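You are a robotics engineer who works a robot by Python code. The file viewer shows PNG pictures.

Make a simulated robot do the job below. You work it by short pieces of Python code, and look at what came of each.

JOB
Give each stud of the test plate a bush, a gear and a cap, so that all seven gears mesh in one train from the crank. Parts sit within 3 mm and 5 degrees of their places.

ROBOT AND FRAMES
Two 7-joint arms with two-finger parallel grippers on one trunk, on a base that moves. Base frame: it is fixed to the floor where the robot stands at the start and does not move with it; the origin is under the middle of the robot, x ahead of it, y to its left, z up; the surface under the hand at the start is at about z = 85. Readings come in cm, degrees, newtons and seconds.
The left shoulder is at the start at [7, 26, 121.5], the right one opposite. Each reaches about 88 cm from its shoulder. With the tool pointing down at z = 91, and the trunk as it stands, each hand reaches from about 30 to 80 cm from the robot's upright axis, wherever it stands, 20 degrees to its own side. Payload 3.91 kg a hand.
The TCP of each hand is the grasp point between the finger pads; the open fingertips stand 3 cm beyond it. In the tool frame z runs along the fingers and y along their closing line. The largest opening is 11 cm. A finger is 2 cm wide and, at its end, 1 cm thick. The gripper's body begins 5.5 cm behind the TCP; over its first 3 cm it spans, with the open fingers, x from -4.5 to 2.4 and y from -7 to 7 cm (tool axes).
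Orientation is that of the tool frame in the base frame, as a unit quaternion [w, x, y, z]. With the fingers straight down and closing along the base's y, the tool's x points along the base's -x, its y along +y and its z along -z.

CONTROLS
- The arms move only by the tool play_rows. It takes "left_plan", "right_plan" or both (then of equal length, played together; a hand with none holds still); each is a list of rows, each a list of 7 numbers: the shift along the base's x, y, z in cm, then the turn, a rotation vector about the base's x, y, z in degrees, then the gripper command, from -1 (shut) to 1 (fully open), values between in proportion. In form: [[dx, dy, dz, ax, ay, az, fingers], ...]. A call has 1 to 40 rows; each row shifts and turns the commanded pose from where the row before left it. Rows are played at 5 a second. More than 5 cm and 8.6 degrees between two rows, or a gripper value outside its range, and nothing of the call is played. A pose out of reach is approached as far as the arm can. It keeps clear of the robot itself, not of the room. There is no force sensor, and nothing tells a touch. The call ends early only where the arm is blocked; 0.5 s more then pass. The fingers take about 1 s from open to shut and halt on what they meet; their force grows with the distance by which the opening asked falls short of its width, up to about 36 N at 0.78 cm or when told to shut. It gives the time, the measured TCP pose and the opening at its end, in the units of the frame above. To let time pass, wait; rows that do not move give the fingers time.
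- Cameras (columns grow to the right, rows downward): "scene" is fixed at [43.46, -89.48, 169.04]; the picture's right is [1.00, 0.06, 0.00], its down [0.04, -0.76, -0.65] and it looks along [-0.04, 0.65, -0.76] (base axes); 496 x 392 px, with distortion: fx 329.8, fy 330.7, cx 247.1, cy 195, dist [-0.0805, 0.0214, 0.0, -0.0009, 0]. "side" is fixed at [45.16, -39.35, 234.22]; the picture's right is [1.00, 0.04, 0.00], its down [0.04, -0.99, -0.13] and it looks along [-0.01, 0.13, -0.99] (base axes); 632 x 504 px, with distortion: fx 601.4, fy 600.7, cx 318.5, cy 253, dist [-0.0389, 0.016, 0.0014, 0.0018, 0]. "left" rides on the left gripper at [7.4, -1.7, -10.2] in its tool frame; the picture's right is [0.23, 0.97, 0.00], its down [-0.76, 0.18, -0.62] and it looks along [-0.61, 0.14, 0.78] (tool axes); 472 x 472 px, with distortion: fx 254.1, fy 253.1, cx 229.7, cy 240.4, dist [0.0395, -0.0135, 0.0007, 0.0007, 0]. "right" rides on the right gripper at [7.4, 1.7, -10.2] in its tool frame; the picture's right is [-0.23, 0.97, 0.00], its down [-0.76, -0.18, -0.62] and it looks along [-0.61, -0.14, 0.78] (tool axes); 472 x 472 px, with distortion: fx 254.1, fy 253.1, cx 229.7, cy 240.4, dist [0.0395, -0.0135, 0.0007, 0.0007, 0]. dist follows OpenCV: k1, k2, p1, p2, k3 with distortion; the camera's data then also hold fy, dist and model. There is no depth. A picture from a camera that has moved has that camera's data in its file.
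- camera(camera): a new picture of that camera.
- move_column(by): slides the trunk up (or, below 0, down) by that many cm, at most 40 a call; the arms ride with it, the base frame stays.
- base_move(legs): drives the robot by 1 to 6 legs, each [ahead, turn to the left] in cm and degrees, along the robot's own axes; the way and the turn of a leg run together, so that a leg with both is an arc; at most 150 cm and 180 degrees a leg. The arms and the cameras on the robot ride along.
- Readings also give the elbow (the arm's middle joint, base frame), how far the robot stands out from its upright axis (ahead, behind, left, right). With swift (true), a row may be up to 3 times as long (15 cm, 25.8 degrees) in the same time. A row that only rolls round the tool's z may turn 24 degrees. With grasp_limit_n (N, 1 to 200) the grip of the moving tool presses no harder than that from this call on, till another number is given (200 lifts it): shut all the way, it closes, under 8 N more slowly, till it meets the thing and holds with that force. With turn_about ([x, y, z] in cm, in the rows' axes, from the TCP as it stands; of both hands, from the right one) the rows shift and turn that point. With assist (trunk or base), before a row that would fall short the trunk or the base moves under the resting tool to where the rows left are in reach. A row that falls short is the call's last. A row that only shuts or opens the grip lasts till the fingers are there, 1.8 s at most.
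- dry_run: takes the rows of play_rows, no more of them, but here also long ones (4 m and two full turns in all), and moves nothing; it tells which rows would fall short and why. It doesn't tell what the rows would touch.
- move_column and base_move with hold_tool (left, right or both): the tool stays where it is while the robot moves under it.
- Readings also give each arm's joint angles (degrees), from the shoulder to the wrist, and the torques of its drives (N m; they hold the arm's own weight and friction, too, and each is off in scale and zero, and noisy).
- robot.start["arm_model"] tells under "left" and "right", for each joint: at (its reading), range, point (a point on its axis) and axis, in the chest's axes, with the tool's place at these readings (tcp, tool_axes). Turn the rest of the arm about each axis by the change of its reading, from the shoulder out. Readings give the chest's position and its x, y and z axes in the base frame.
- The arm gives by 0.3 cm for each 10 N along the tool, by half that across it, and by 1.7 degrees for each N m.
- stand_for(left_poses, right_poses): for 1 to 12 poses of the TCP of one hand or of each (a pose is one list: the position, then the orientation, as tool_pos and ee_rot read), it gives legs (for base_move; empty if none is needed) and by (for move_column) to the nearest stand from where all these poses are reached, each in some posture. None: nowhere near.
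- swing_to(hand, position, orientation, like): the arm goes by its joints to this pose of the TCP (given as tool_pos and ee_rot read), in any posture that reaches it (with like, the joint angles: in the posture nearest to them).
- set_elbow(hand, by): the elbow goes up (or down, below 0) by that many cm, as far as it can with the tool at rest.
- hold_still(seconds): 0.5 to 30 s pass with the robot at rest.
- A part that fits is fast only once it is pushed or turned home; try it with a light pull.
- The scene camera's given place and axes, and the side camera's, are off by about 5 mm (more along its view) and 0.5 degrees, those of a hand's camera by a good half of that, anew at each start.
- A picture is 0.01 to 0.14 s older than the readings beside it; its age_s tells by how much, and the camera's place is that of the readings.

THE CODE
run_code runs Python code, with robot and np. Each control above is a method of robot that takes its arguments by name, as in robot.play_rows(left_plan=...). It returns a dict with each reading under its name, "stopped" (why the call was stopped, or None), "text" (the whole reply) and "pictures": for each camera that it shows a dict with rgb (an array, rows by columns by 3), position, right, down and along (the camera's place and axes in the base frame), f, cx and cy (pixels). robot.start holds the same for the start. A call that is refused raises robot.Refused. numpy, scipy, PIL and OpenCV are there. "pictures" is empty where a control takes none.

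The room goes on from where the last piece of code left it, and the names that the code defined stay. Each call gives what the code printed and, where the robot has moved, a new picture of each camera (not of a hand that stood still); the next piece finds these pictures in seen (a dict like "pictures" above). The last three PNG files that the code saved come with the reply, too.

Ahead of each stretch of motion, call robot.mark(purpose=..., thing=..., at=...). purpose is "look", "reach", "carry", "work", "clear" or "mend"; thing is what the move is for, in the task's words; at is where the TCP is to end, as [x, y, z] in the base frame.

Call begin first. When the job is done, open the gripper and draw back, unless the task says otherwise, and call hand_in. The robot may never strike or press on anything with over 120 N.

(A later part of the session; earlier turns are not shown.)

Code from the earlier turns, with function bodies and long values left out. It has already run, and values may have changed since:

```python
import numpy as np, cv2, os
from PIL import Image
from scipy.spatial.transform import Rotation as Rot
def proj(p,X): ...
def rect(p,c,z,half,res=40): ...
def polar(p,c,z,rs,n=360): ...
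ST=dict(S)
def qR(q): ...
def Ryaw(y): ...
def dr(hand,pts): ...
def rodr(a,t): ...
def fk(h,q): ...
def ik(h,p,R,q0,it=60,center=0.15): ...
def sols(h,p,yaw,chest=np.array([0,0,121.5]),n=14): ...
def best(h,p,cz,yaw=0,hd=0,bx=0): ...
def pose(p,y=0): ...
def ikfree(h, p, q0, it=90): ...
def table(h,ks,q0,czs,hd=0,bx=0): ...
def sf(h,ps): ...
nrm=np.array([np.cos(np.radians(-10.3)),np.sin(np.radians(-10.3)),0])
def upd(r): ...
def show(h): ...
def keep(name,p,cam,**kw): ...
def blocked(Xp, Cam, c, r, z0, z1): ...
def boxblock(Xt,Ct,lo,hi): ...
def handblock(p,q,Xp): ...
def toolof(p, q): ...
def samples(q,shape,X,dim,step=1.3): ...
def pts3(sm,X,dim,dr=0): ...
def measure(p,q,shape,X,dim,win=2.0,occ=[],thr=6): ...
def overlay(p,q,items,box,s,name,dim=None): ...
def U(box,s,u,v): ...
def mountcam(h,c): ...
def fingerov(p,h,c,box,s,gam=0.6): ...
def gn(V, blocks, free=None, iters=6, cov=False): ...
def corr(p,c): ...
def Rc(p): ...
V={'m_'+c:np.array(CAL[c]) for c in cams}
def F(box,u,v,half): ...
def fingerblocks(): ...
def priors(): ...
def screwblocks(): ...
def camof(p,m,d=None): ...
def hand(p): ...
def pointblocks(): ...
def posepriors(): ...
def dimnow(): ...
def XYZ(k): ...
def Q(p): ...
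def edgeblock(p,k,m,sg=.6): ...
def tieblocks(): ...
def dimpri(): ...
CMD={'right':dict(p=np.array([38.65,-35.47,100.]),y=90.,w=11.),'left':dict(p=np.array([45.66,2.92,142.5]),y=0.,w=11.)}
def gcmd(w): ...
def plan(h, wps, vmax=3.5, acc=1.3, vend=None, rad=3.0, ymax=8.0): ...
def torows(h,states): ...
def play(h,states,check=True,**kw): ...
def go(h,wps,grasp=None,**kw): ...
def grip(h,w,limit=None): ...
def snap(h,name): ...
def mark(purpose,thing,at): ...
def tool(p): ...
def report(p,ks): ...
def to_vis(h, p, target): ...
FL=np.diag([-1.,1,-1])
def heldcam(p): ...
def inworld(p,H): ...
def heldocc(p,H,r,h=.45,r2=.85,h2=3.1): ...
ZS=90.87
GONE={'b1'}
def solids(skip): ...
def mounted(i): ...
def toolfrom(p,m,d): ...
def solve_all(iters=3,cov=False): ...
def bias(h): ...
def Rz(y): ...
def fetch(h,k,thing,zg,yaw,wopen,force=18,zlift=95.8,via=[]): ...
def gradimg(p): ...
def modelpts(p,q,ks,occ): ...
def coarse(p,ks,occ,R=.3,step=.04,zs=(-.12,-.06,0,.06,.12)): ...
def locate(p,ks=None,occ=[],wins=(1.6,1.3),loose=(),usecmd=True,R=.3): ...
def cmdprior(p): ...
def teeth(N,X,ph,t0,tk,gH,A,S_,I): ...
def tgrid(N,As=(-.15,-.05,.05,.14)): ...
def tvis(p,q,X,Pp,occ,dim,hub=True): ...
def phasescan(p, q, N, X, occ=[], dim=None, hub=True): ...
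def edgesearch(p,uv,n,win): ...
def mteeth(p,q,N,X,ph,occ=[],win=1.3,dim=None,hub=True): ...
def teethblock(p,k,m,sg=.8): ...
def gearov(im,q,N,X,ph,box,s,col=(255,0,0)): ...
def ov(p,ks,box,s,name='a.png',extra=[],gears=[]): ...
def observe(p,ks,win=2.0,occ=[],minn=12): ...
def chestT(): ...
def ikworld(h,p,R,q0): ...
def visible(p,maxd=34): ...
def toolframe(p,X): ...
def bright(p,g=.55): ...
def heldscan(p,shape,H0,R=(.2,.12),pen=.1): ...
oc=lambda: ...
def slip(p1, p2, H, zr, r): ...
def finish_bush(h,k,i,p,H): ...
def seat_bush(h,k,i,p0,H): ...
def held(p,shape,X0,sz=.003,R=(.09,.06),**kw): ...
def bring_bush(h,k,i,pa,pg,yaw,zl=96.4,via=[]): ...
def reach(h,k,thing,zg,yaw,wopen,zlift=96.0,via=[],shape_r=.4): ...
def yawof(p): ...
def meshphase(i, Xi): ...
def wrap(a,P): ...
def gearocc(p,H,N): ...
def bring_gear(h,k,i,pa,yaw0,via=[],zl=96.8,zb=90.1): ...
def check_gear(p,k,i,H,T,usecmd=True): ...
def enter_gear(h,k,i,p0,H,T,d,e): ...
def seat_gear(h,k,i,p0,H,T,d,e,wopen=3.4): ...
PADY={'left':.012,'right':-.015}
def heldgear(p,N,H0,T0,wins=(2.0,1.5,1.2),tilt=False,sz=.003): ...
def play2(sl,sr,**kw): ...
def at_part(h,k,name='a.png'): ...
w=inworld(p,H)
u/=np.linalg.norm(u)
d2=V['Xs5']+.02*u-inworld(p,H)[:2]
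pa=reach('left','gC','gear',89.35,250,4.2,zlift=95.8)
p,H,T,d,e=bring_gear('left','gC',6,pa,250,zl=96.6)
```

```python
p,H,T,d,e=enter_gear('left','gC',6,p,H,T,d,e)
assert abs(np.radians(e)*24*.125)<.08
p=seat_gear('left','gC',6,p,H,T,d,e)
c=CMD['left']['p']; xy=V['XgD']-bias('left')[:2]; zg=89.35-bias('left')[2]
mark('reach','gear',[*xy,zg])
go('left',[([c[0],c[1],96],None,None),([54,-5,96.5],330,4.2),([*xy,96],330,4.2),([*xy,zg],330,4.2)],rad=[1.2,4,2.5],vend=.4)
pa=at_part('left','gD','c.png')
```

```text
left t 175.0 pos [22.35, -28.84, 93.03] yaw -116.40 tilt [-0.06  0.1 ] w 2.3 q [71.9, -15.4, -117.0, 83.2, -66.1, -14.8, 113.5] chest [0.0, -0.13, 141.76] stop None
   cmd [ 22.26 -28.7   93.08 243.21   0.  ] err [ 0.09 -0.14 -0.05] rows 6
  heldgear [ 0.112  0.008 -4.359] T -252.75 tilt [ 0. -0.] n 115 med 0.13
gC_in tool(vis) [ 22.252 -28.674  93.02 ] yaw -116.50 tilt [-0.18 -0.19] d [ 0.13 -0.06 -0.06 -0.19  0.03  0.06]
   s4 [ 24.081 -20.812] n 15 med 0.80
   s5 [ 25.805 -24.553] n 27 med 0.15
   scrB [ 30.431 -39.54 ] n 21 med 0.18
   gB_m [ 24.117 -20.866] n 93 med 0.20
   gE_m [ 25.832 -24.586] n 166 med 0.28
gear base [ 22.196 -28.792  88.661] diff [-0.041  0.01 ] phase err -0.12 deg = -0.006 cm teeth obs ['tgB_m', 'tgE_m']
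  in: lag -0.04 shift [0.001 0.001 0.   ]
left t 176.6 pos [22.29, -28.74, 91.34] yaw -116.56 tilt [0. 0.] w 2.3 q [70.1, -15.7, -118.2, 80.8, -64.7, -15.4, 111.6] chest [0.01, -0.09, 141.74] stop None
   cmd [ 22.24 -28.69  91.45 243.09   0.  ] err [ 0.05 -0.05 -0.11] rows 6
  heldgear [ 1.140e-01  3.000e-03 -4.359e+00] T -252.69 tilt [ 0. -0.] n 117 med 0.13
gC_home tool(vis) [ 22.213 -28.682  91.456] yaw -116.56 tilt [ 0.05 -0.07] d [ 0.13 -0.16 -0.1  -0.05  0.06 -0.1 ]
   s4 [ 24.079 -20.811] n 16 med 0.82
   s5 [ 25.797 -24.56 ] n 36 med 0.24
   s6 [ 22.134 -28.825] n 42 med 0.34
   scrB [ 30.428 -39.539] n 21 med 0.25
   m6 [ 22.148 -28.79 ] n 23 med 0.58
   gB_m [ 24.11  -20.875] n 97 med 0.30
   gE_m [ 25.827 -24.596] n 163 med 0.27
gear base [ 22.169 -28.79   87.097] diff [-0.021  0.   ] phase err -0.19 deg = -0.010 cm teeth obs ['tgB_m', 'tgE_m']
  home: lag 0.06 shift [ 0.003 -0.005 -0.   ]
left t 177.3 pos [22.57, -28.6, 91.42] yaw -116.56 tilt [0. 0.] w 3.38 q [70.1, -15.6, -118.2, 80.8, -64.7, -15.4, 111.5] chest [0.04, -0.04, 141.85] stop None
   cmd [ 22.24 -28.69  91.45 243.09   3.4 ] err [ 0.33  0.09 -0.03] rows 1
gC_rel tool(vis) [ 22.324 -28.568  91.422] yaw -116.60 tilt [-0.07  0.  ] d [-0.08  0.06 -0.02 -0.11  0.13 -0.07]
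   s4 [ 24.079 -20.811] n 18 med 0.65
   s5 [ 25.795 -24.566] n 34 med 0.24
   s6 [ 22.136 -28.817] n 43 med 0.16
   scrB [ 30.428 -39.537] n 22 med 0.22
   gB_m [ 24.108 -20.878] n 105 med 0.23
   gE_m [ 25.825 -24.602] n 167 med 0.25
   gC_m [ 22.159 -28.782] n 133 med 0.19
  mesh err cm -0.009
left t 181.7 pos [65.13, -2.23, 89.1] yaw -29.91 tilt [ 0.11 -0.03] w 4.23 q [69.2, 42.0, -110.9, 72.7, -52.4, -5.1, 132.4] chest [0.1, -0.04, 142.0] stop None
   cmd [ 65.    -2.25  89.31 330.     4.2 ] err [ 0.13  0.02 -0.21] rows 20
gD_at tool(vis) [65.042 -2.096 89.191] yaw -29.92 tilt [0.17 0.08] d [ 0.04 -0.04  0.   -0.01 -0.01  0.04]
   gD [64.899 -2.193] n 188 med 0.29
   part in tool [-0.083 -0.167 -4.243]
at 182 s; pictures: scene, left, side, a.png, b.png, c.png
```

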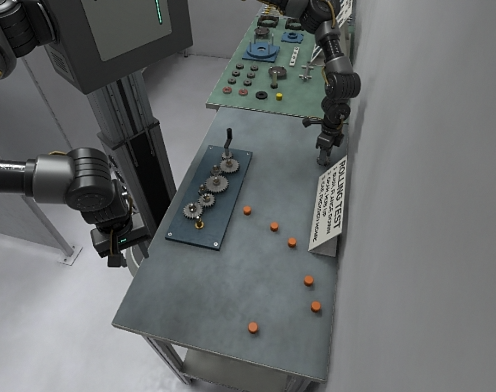

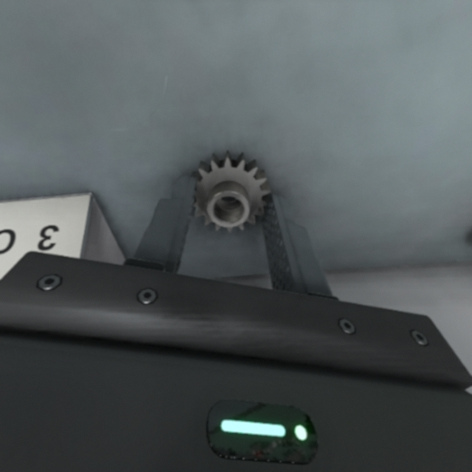

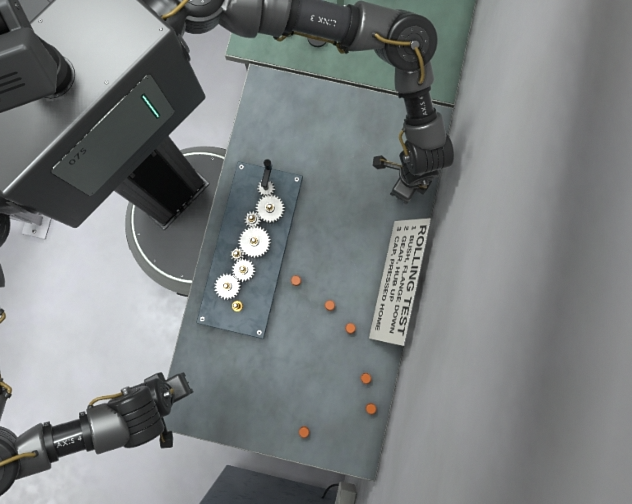

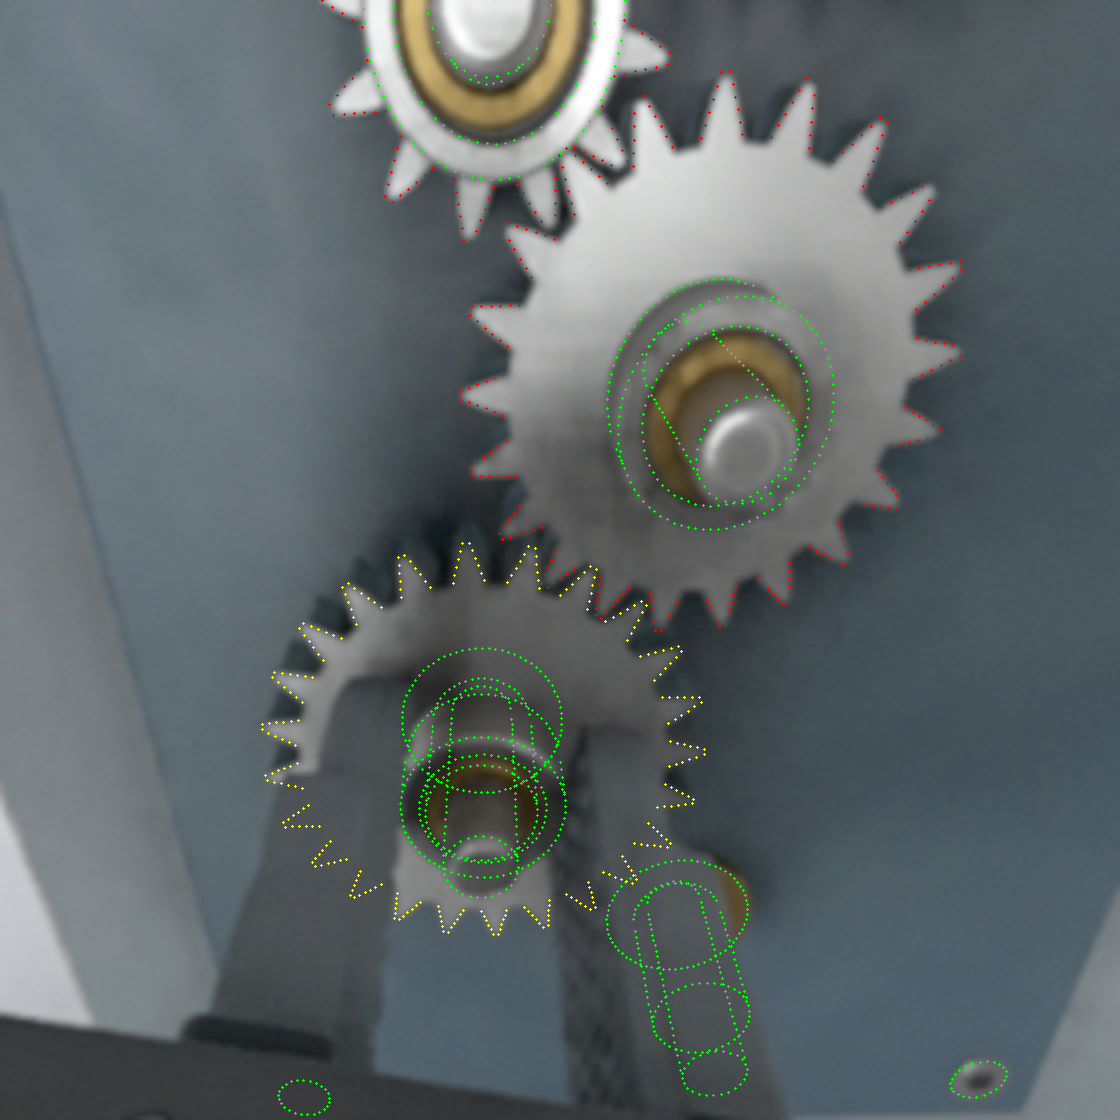

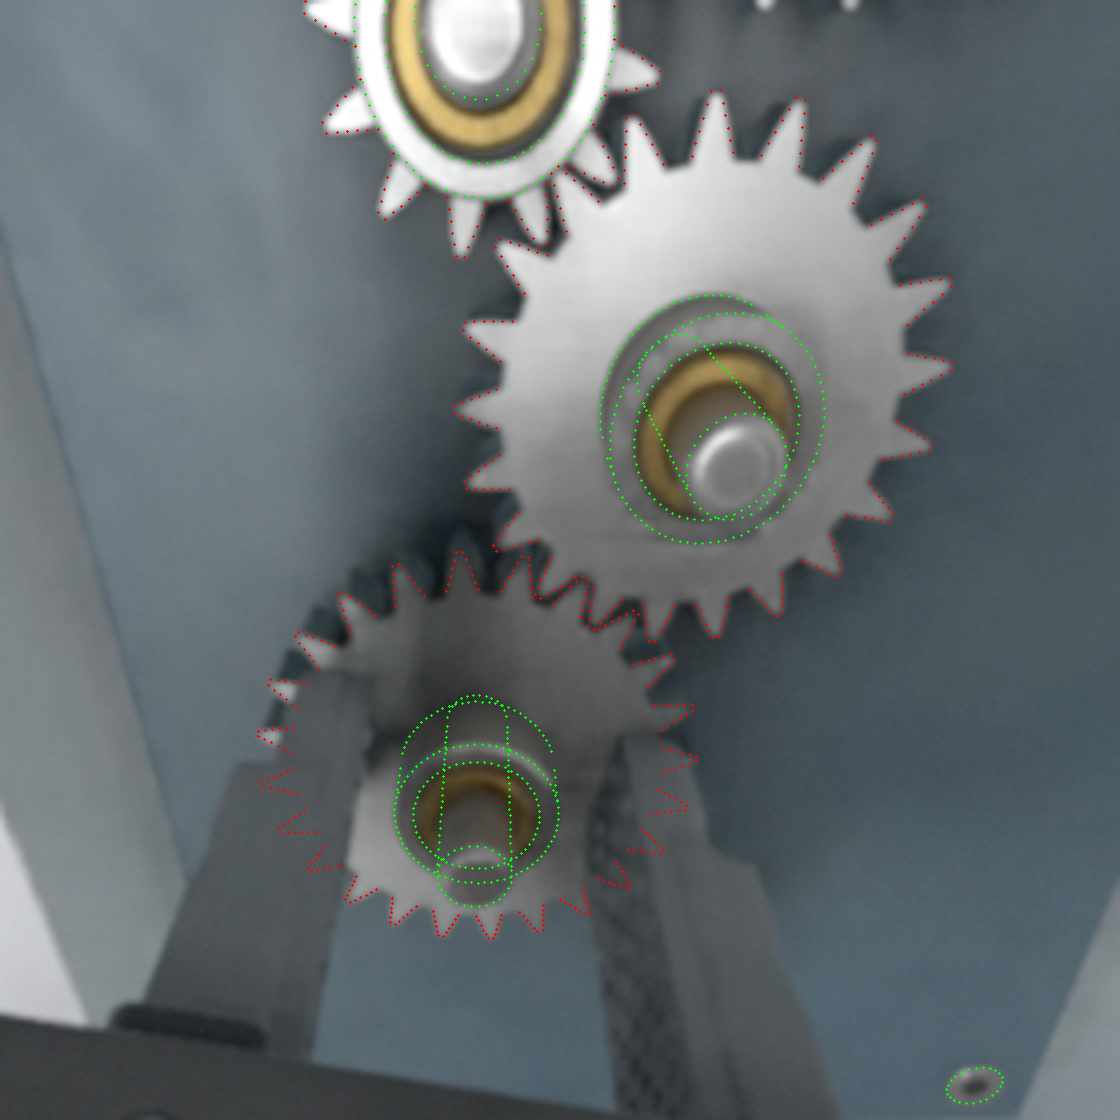

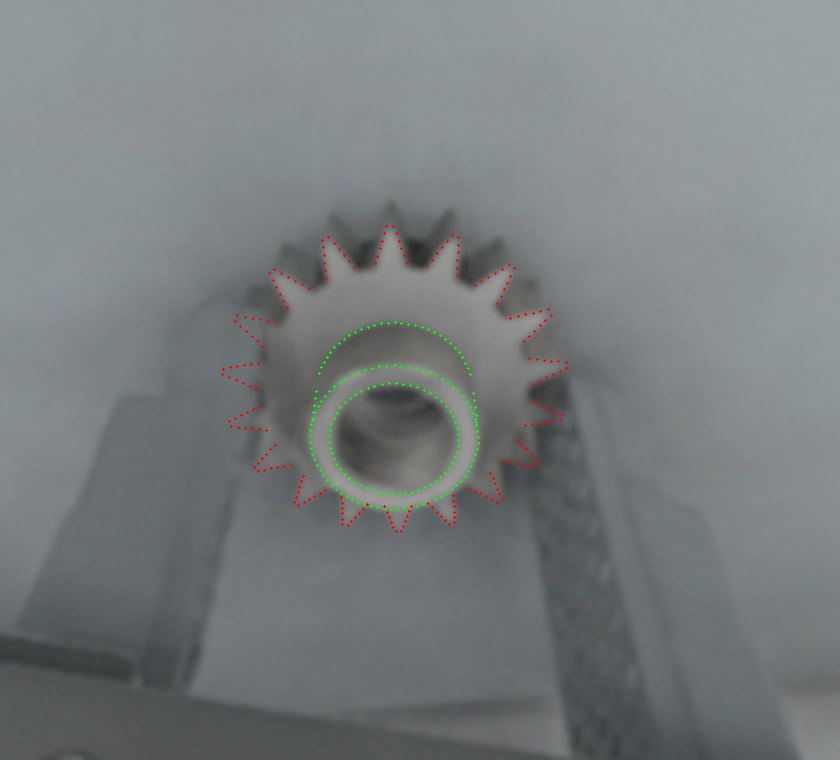

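```python
sideW=keep('sideW',seen['side'],'side'); sceneW=keep('sceneW',seen['scene'],'scene'); STW=dict(ST)
p,H,T,d,e=bring_gear('left','gD',7,pa,258,via=[([55,-7,96.4],315)],zl=96.4)
```

```text
left t 182.7 pos [65.1, -2.27, 89.12] yaw -29.91 tilt [ 0.11 -0.03] w 2.27 q [69.2, 42.0, -110.8, 72.7, -52.4, -5.1, 132.5] chest [0.1, -0.04, 142.0] stop None
   cmd [ 65.    -2.25  89.31 330.     0.  ] err [ 0.1  -0.02 -0.19] rows 1
  heldgear [-0.089  0.007 -4.243] T -325.46 tilt [0. 0.] n 70 med 0.11
left t 187.3 pos [24.87, -33.58, 94.1] yaw -94.37 tilt [0.08 0.08] w 2.27 q [73.3, -17.7, -114.7, 71.1, -66.6, -9.1, 126.4] chest [0.07, 0.01, 141.78] stop None
   cmd [ 24.79 -33.56  94.31 265.55   0.  ] err [ 0.08 -0.02 -0.21] rows 20
  heldgear [-0.085  0.021 -4.243] T -325.09 tilt [0. 0.] n 53 med 0.09
gD_over tool(vis) [ 24.811 -33.448  94.159] yaw -94.47 tilt [ 0.2  -0.08] d [ 0.04 -0.08 -0.1  -0.02  0.04  0.08]
   s6 [ 22.13  -28.837] n 27 med 0.30
   scrA [ 16.274 -36.909] n 30 med 0.12
   c1 [ 38.695 -26.463] n 16 med 0.14
   gE_m [ 25.827 -24.599] n 81 med 0.24
   gC_m [ 22.154 -28.809] n 146 med 0.27
gear base [ 24.854 -33.371  89.916] diff [-0.139 -0.033] phase err 0.01 deg = 0.000 cm teeth obs ['tgE_m', 'tgC_m']
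at 187 s; pictures: scene, left, side, a.png
```

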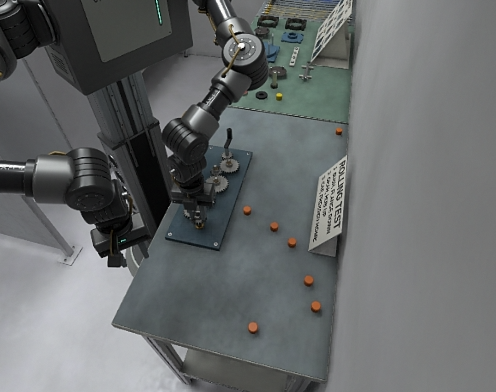

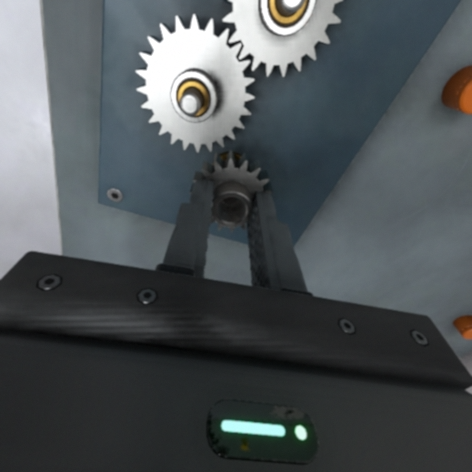

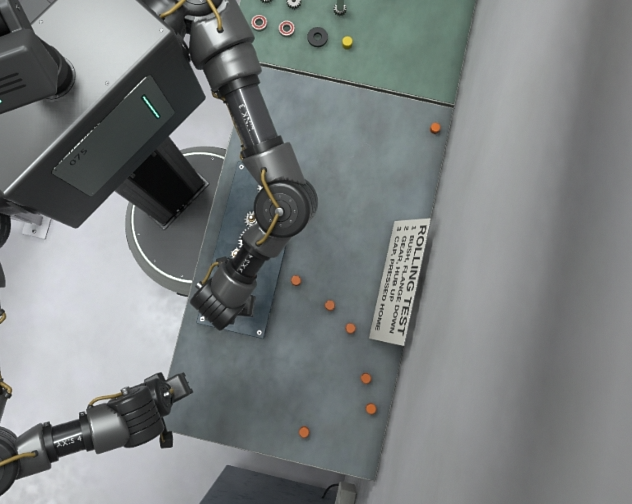

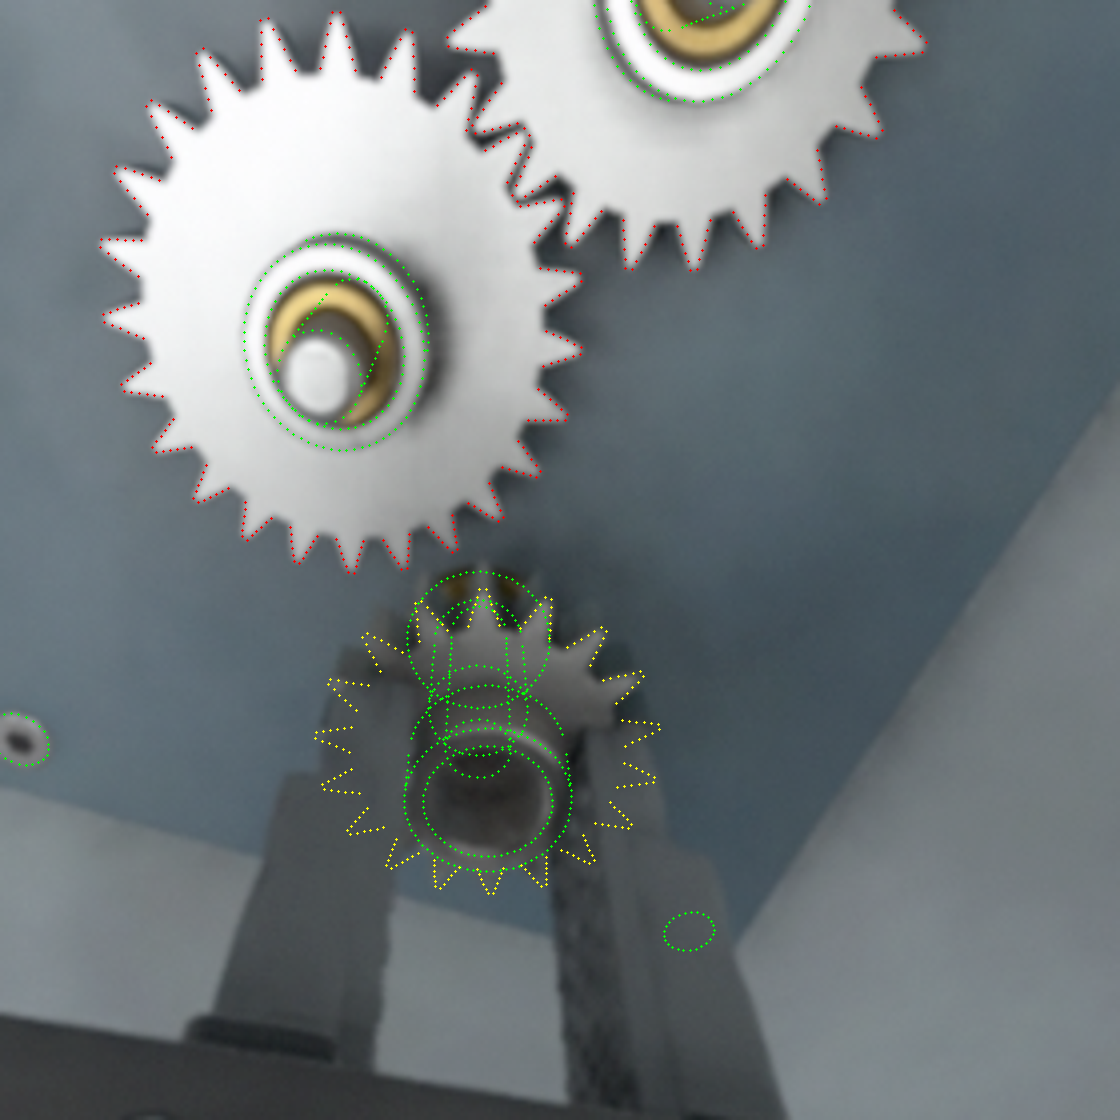

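```python
p,H,T,d,e=enter_gear('left','gD',7,p,H,T,d,e)
assert abs(np.radians(e)*18*.125)<.08
p=seat_gear('left','gD',7,p,H,T,d,e)
# wall plane and wrist outline in the earlier side picture
SDw=corr(sideW,V['m_side']); SCw=corr(sceneW,V['m_scene'])
tng=np.array([-nrm[1],nrm[0],0])
tl=[]
for q_,box,s in((SDw,(360,10,480,230),5),(SCw,(290,0,380,220),5)):
    im=np.array(Image.fromarray(bright(q_)['rgb']).crop(box).resize(((box[2]-box[0])*s,(box[3]-box[1])*s),Image.BICUBIC))
    tp=np.array(STW['left_tool_pos'])
    for z,col in((8,(255,0,0)),(13.5,(0,255,0)),(19,(255,255,0))):
        for r_ in(0,4,6):
            for u in proj(q_,[tp+[r_*np.cos(a),r_*np.sin(a),z] for a in np.arange(0,6.28,.15)]): cv2.circle(im,(int((u[0]-box[0]+.5)*s),int((u[1]-box[1]+.5)*s)),1,col,-1)
    tl.append(im)
Image.fromarray(np.hstack(tl)).save('c.png')
print({k:round(float(np.r_[V['X'+k],0]@nrm),2) for k in('c3','c4','c5','c7')})
```

```text
left t 188.8 pos [24.75, -33.47, 92.94] yaw -94.30 tilt [ 0.16 -0.17] w 2.27 q [71.9, -18.1, -115.6, 69.2, -65.6, -9.4, 125.3] chest [0.08, 0.0, 141.77] stop None
   cmd [ 24.67 -33.59  93.09 265.56   0.  ] err [ 0.08  0.12 -0.15] rows 6
  heldgear [-0.073  0.018 -4.243] T -325.17 tilt [0. 0.] n 57 med 0.13
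gD_in tool(vis) [ 24.663 -33.452  93.011] yaw -94.47 tilt [ 0.18 -0.07] d [ 0.02 -0.01 -0.08 -0.05 -0.02  0.08]
   s6 [ 22.128 -28.837] n 30 med 0.28
   scrA [ 16.276 -36.913] n 32 med 0.11
   gE_m [ 25.827 -24.599] n 86 med 0.33
   gC_m [ 22.155 -28.81 ] n 159 med 0.31
gear base [ 24.699 -33.386  88.768] diff [ 0.015 -0.021] phase err 0.07 deg = 0.003 cm teeth obs ['tgE_m', 'tgC_m']
  in: lag 0.07 shift [ 0.012 -0.003  0.   ]
left t 190.2 pos [24.87, -33.49, 91.21] yaw -94.30 tilt [ 0.16 -0.17] w 2.27 q [68.6, -18.0, -114.3, 65.4, -66.0, -11.5, 121.3] chest [0.05, 0.02, 141.82] stop None
   cmd [ 24.68 -33.6   91.35 265.63   0.  ] err [ 0.19  0.11 -0.14] rows 6
  heldgear [-0.08   0.012 -4.243] T -325.35 tilt [0. 0.] n 58 med 0.11
gD_home tool(vis) [ 24.733 -33.482  91.383] yaw -94.45 tilt [ 0.18 -0.14] d [ 0.07 -0.15 -0.11 -0.    0.01 -0.02]
   s6 [ 22.129 -28.831] n 40 med 0.23
   s7 [ 24.717 -33.401] n 42 med 0.41
   scrA [ 16.276 -36.911] n 33 med 0.16
   m7 [ 24.712 -33.413] n 30 med 0.31
   gE_m [ 25.827 -24.597] n 85 med 0.45
   gC_m [ 22.159 -28.805] n 171 med 0.36
gear base [ 24.765 -33.413  87.14 ] diff [-0.052  0.001] phase err -0.06 deg = -0.002 cm teeth obs ['tgE_m', 'tgC_m']
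  home: lag 0.12 shift [-0.007 -0.005 -0.   ]
left t 191.0 pos [24.83, -33.52, 91.19] yaw -94.30 tilt [ 0.07 -0.25] w 3.38 q [68.6, -18.0, -114.3, 65.3, -65.9, -11.5, 121.3] chest [0.06, 0.03, 141.81] stop None
   cmd [ 24.68 -33.6   91.35 265.63   3.4 ] err [ 0.15  0.08 -0.16] rows 1
gD_rel tool(vis) [ 24.687 -33.513  91.367] yaw -94.46 tilt [ 0.11 -0.16] d [ 0.07 -0.14 -0.11  0.01  0.01 -0.  ]
   s6 [ 22.127 -28.834] n 37 med 0.22
   s7 [ 24.715 -33.408] n 48 med 0.27
   scrA [ 16.274 -36.913] n 33 med 0.13
   gE_m [ 25.826 -24.599] n 87 med 0.42
   gC_m [ 22.158 -28.808] n 171 med 0.37
   gD_m [ 24.752 -33.395] n 112 med 0.24
  mesh err cm 0.062
{'c3': 58.37, 'c4': 64.57, 'c5': 67.28, 'c7': 68.59}
at 191 s; pictures: scene, left, side, a.png, b.png, c.png
```

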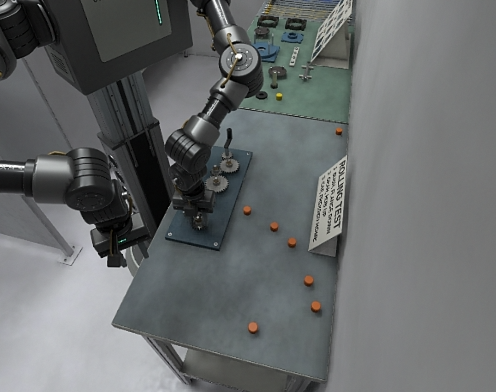

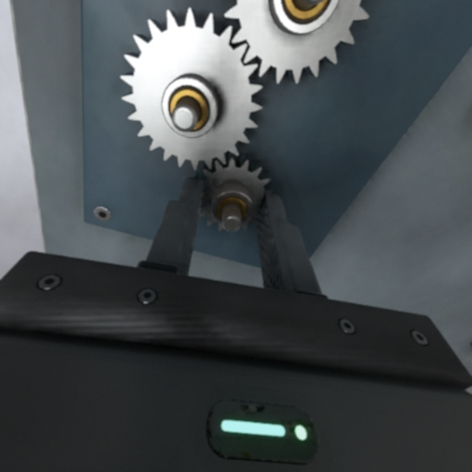

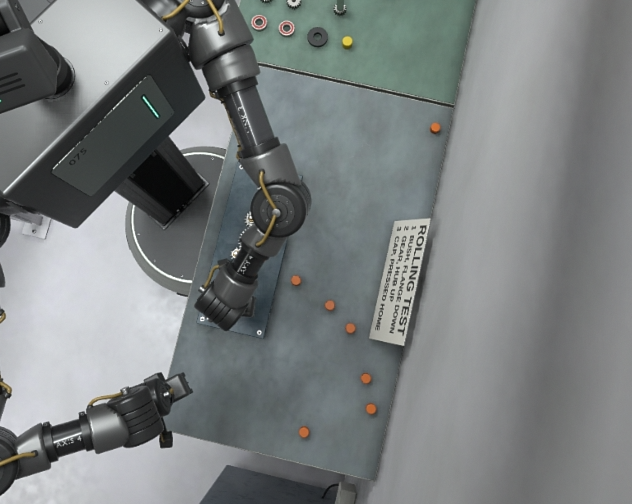

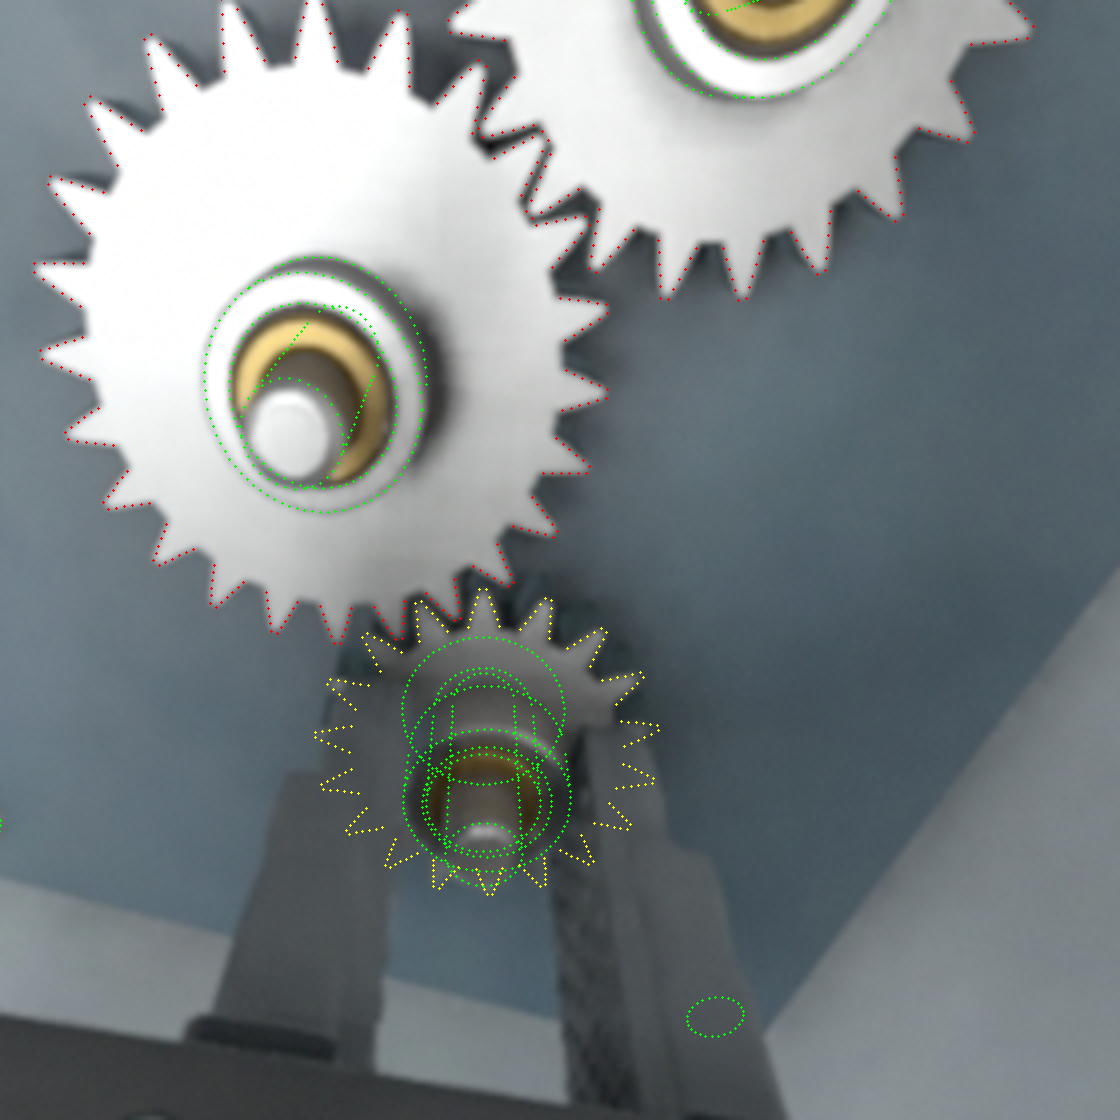

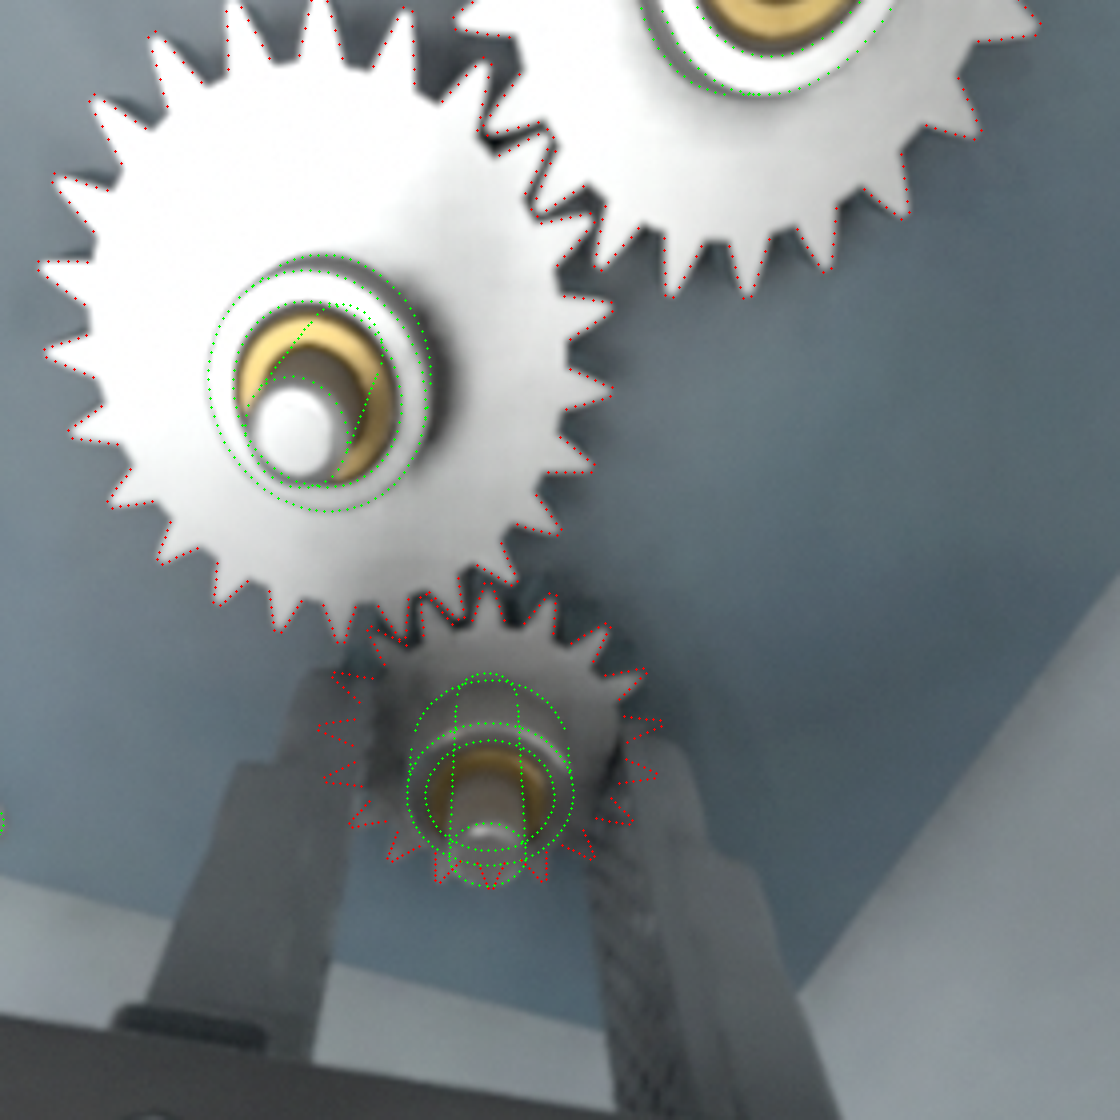

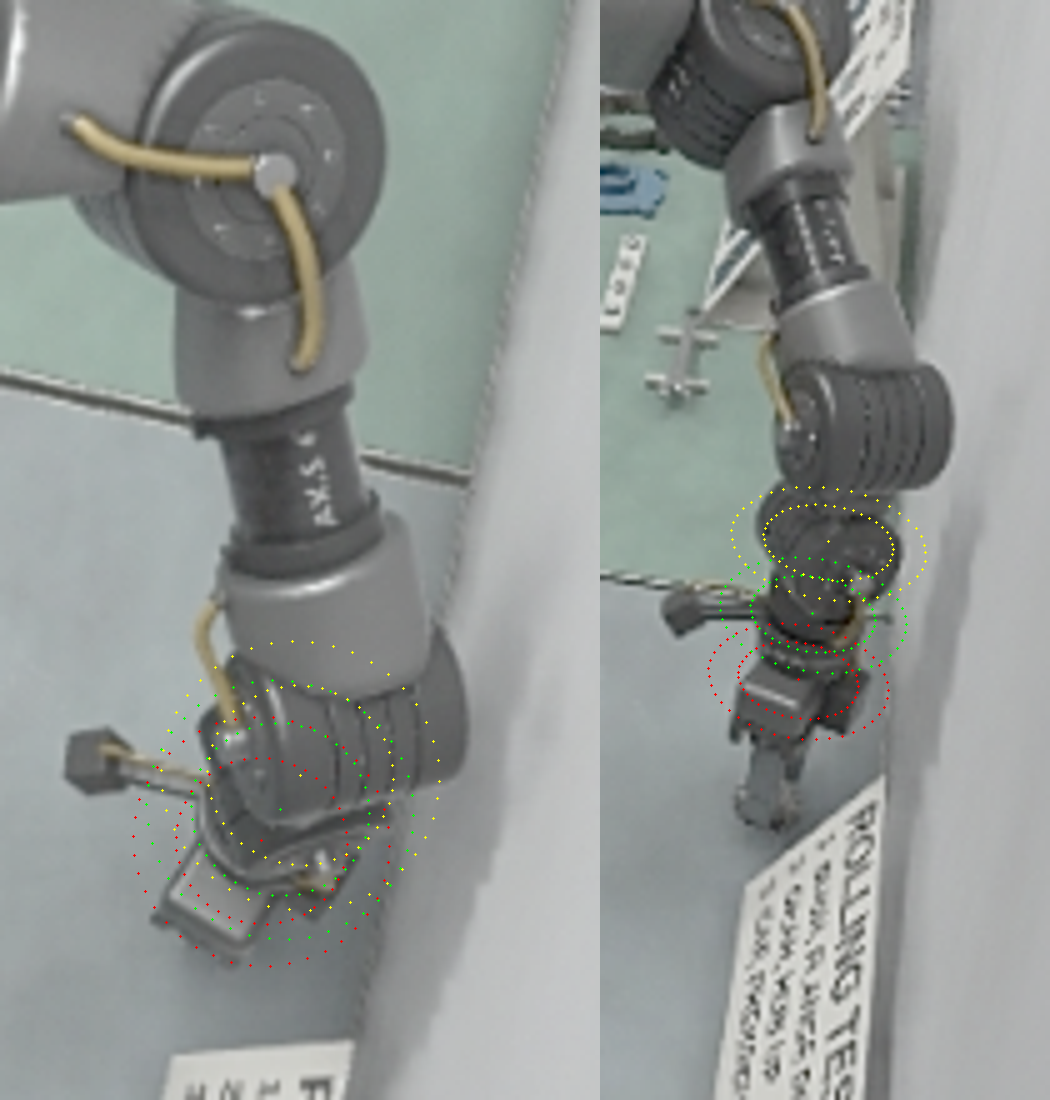

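```python
print([round(float(np.linalg.norm(V['Xs%d'%i]-V['Xs%d'%(i+1)])),3) for i in range(1,7)],{k:round(v,3) for k,v in dimnow().items()})
for h in CMD: CMD[h]['l']=0.
def Rfull(y,l): return Rot.from_euler('z',y,degrees=True)*Rot.from_euler('y',-l,degrees=True)*qR([0,0,1,0])
def plan(h,wps,vmax=3.5,acc=1.3,vend=None,rad=3.0,ymax=8.0):
    c=CMD[h]; Pn=[np.r_[c['p'],c['y'],c['w'],c['l']]]
    for wp in wps:
        p,y,w=wp[:3]; Pn.append(np.r_[p,Pn[-1][3] if y is None else y,Pn[-1][4] if w is None else w,wp[3] if len(wp)>3 else Pn[-1][5]])
    Pn=np.array(Pn); dense=[Pn[0]]
    for i in range(1,len(Pn)):
        if i<len(Pn)-1:
            la=np.linalg.norm((Pn[i]-Pn[i-1])[:3]); lb=np.linalg.norm((Pn[i+1]-Pn[i])[:3]); rr=rad[i-1] if isinstance(rad,list) else rad
            a=Pn[i]+(Pn[i-1]-Pn[i])*min(rr/max(la,1e-6),.5); b=Pn[i]+(Pn[i+1]-Pn[i])*min(rr/max(lb,1e-6),.5)
            dense+=list(np.linspace(dense[-1],a,60)[1:])+[(1-t)**2*a+2*t*(1-t)*Pn[i]+t*t*b for t in np.linspace(0,1,40)[1:]]
        else: dense+=list(np.linspace(dense[-1],Pn[i],60)[1:])
    dn=np.array(dense); df=np.diff(dn,axis=0)
    ds=np.maximum(np.linalg.norm(df[:,:3],axis=1),np.hypot(df[:,3],df[:,5])*vmax/ymax)+1e-7; s=np.r_[0,np.cumsum(ds)]; L=s[-1]
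    ve=vend or acc*.6
    v=np.minimum(vmax,np.minimum(np.sqrt((acc*.6)**2+2*acc*s),np.sqrt(ve**2+2*acc*.7*(L-s))))
    T=np.r_[0,np.cumsum(ds/v[1:])]; n=max(int(np.ceil(T[-1])),1)
    return np.array([np.interp(np.linspace(0,T[-1],n+1)[1:],T,dn[:,j]) for j in range(6)]).T
def torows(h,states):
    c=CMD[h]; pp=c['p']; R=Rfull(c['y'],c['l']); rows=[]
    for s in states:
        R2=Rfull(s[3],s[5]); rows.append([float(a) for a in np.r_[s[:3]-pp,np.degrees((R2*R.inv()).as_rotvec()),gcmd(s[4])]]); pp=s[:3]; R=R2
    return rows
def play(h,states,check=True,**kw):
    states=np.array(states)
    if states.shape[1]==5: states=np.c_[states,np.full(len(states),CMD[h]['l'])]
    rows=torows(h,states)
    if check:
        t=robot.dry_run(**{h+'_plan':rows})['text']
        if 'every row is in reach' not in t: raise RuntimeError(t)
    r=upd(robot.play_rows(**{h+'_plan':rows},**kw)); s=states[-1]
    CMD[h]=dict(p=s[:3].copy(),y=float(s[3]),w=float(s[4]),l=float(s[5]))
    show(h); print('   cmd',np.round(s,2),'err',np.round(np.array(ST[h+'_tool_pos'])-s[:3],2),'rows',len(rows))
    if r['stopped']: raise RuntimeError('stopped: '+str(r['stopped']))
    return r
def ML(p): return Rot.from_euler('y',-p['cmd'].get('l',0),degrees=True).as_matrix()@FL
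def heldcam(p):
    M=ML(p); m=mountcam(p['cam'],V['m_'+p['cam']]); q=dict(m); q['position']=M@m['position']; q['right'],q['down'],q['along']=Rc(m)@M.T; return q
def inworld(p,H):
    Rt,tp=tool(p); return tp+Rt@(ML(p).T@H)
def toolframe(p,X):
    Rt,tp=tool(p); return ML(p)@Rt.T@(np.array(X)-tp)
def capocc(p,H):
    w=inworld(p,H); return [(w,1.32,w[2]-.05,w[2]+1.85)]
def tcp_for(xy,zbase,yaw,lean,tip=.3):
    # TCP that puts the cap between the finger ends
    L=np.radians(lean); zc=zbase+tip+np.sin(L)*1.0; up=np.array([-np.sin(L),0,np.cos(L)])
    tipc=np.array([np.tan(L)*(zbase+1.0-zc),0,zc]); t=tipc+3*up
    return np.r_[np.array(xy)+(Rz(yaw)@t)[:2],t[2]]
def bring_cap(h,k,i,pa,yaw,via=[],zb=92.6,first=None):
    H0=toolframe(pa,XYZ(k)); grip(h,0,limit=200); GONE.add(k); pg=snap(h,k+'_grip'); H0[1]=PADY[h]
    H=held(pg,'cap',H0,R=(.1,.04)); H[1]=(H[1]+PADY[h])/2
    xy=V['Xs%d'%i]-(Rz(yaw)@H)[:2]-bias(h)[:2]; c=CMD[h]['p']; zo=ZS+.55-H[2]-bias(h)[2]; zl=zb-H[2]
    mark('carry','cap',[*xy,zo-1.8])
    go(h,[(first if first is not None else [c[0],c[1],zl],None,0)]+[([*v,zl],(yaw if y is None else y),0) for v,y in via]+[([*xy,zl],yaw,0),([*xy,zo],yaw,0)],rad=[2.5]+[4]*len(via)+[.8],vend=.4)
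    p=snap(h,k+'_over'); print('  slip',slip(pg,p,H,1.0,1.25)); d=check_cap(p,i,H); return p,H,d
def check_cap(p,i,H,usecmd=True,name='a.png'):
    oc=lambda:capocc(p,H)
    g=locate(p,occ=oc,usecmd=usecmd); solve_all(); g=locate(p,occ=oc,R=0,usecmd=usecmd); solve_all(2); report(p,g)
    w=inworld(p,H); d=V['Xs%d'%i]-w[:2]; print('cap base',np.round(w,3),'diff',np.round(d,3),'tool-cmd-bias',np.round(tool(p)[1]-p['cmd']['p']-bias(p['cam']),3))
    ov(bright(p,.7),visible(p),(130,60,360,290),4,name,extra=[('cap',w)]); return d
def reach_cap(h,k,yaw,lean=0,via=[],zl=96.0,wopen=4.2,last=None):
    c=CMD[h]['p']; t=tcp_for(V['X'+k],V['Dzt'][0],yaw,lean)-bias(h)
    mark('reach','cap',t)
    pre=np.r_[t[:2],t[2]+5.5] if last is None else t+last
    go(h,[([c[0],c[1],max(zl,c[2]+.01)],None,None)]+via+[(pre,yaw,wopen,lean),(t,yaw,wopen,lean)],rad=[1.2]+[4]*len(via)+[2.5],vend=.4)
    return at_part(h,k,'c.png')
pa=reach_cap('left','c1',265,via=[([34,-28.6,96],265,4.2)])
assert abs(toolframe(pa,XYZ('c1'))[1])<.35
p,H,d=bring_cap('left','c1',4,pa,265)
```

```text
[5.251, 5.622, 5.236, 4.127, 5.626, 5.256] {'zt': 84.947, 'zp': 86.551, 'zero': 0.0, 'bR': 0.776, 'bH': 3.074, 'bI': 0.552, 'fR': 1.266, 'fH': 0.412, 'cR': 1.155, 'cRt': 1.182, 'cH': 1.783, 'cH2': 1.295, 'sR': 0.487, 'sH': 4.3, 'sH2': 4.299, 'wR': 0.556, 'wH': 0.028, 'hR': 1.14, 'hI': 0.882, 'hH': 2.453, 'gH': 1.184, 't0': 0.127, 'tk': 0.33, 'zg': 87.028}
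left t 193.5 pos [38.98, -26.6, 87.98] yaw -94.94 tilt [0.01 0.32] w 4.16 q [69.2, 1.3, -116.0, 72.4, -59.1, -12.2, 108.0] chest [0.1, 0.02, 141.73] stop None
   cmd [ 38.78 -26.54  88.22 265.     4.2    0.  ] err [ 0.2  -0.06 -0.24] rows 10
c1_at tool(vis) [ 38.793 -26.427  88.226] yaw -95.00 tilt [0.04 0.22] d [ 0.01  0.06 -0.11 -0.01  0.01  0.01]
   c1 [ 38.696 -26.47 ] n 93 med 0.12
   part in tool [ 0.064 -0.095 -3.281]
left t 194.5 pos [39.0, -26.59, 88.03] yaw -94.78 tilt [0.17 0.16] w 2.29 q [69.3, 1.4, -115.9, 72.4, -59.1, -12.2, 108.0] chest [0.09, 0.03, 141.73] stop None
   cmd [ 38.78 -26.54  88.22 265.     0.     0.  ] err [ 0.22 -0.05 -0.19] rows 1
  held cap [ 0.075  0.023 -3.281] tilt [0. 0.] n 61 med 0.19
left t 196.8 pos [24.35, -20.81, 94.58] yaw -94.78 tilt [0.17 0.16] w 2.29 q [72.2, -5.8, -115.9, 103.5, -70.8, -22.6, 145.1] chest [0.09, 0.01, 141.77] stop None
   cmd [ 24.14 -20.81  94.68 265.     0.     0.  ] err [ 0.21  0.   -0.1 ] rows 10
  slip [ 0.79 -0.2  -0.8 ]
c1_over tool(vis) [ 24.175 -20.697  94.608] yaw -94.88 tilt [0.13 0.17] d [ 0.06 -0.07 -0.08  0.01  0.12  0.06]
   s2 [ 27.219 -11.962] n 15 med 0.86
   s3 [ 28.133 -17.508] n 31 med 0.56
   s5 [ 25.797 -24.574] n 15 med 0.18
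   gF_m [ 27.236 -11.969] n 95 med 0.29
   gG_m [ 28.12  -17.523] n 125 med 0.18
   gB_m [ 24.107 -20.876] n 82 med 0.31
   gE_m [ 25.824 -24.605] n 16 med 0.23
cap base [ 24.193 -20.763  91.327] diff [-0.117 -0.058] tool-cmd-bias [ 0.106  0.045 -0.089]
at 197 s; pictures: scene, left, side, c.png, a.png
```

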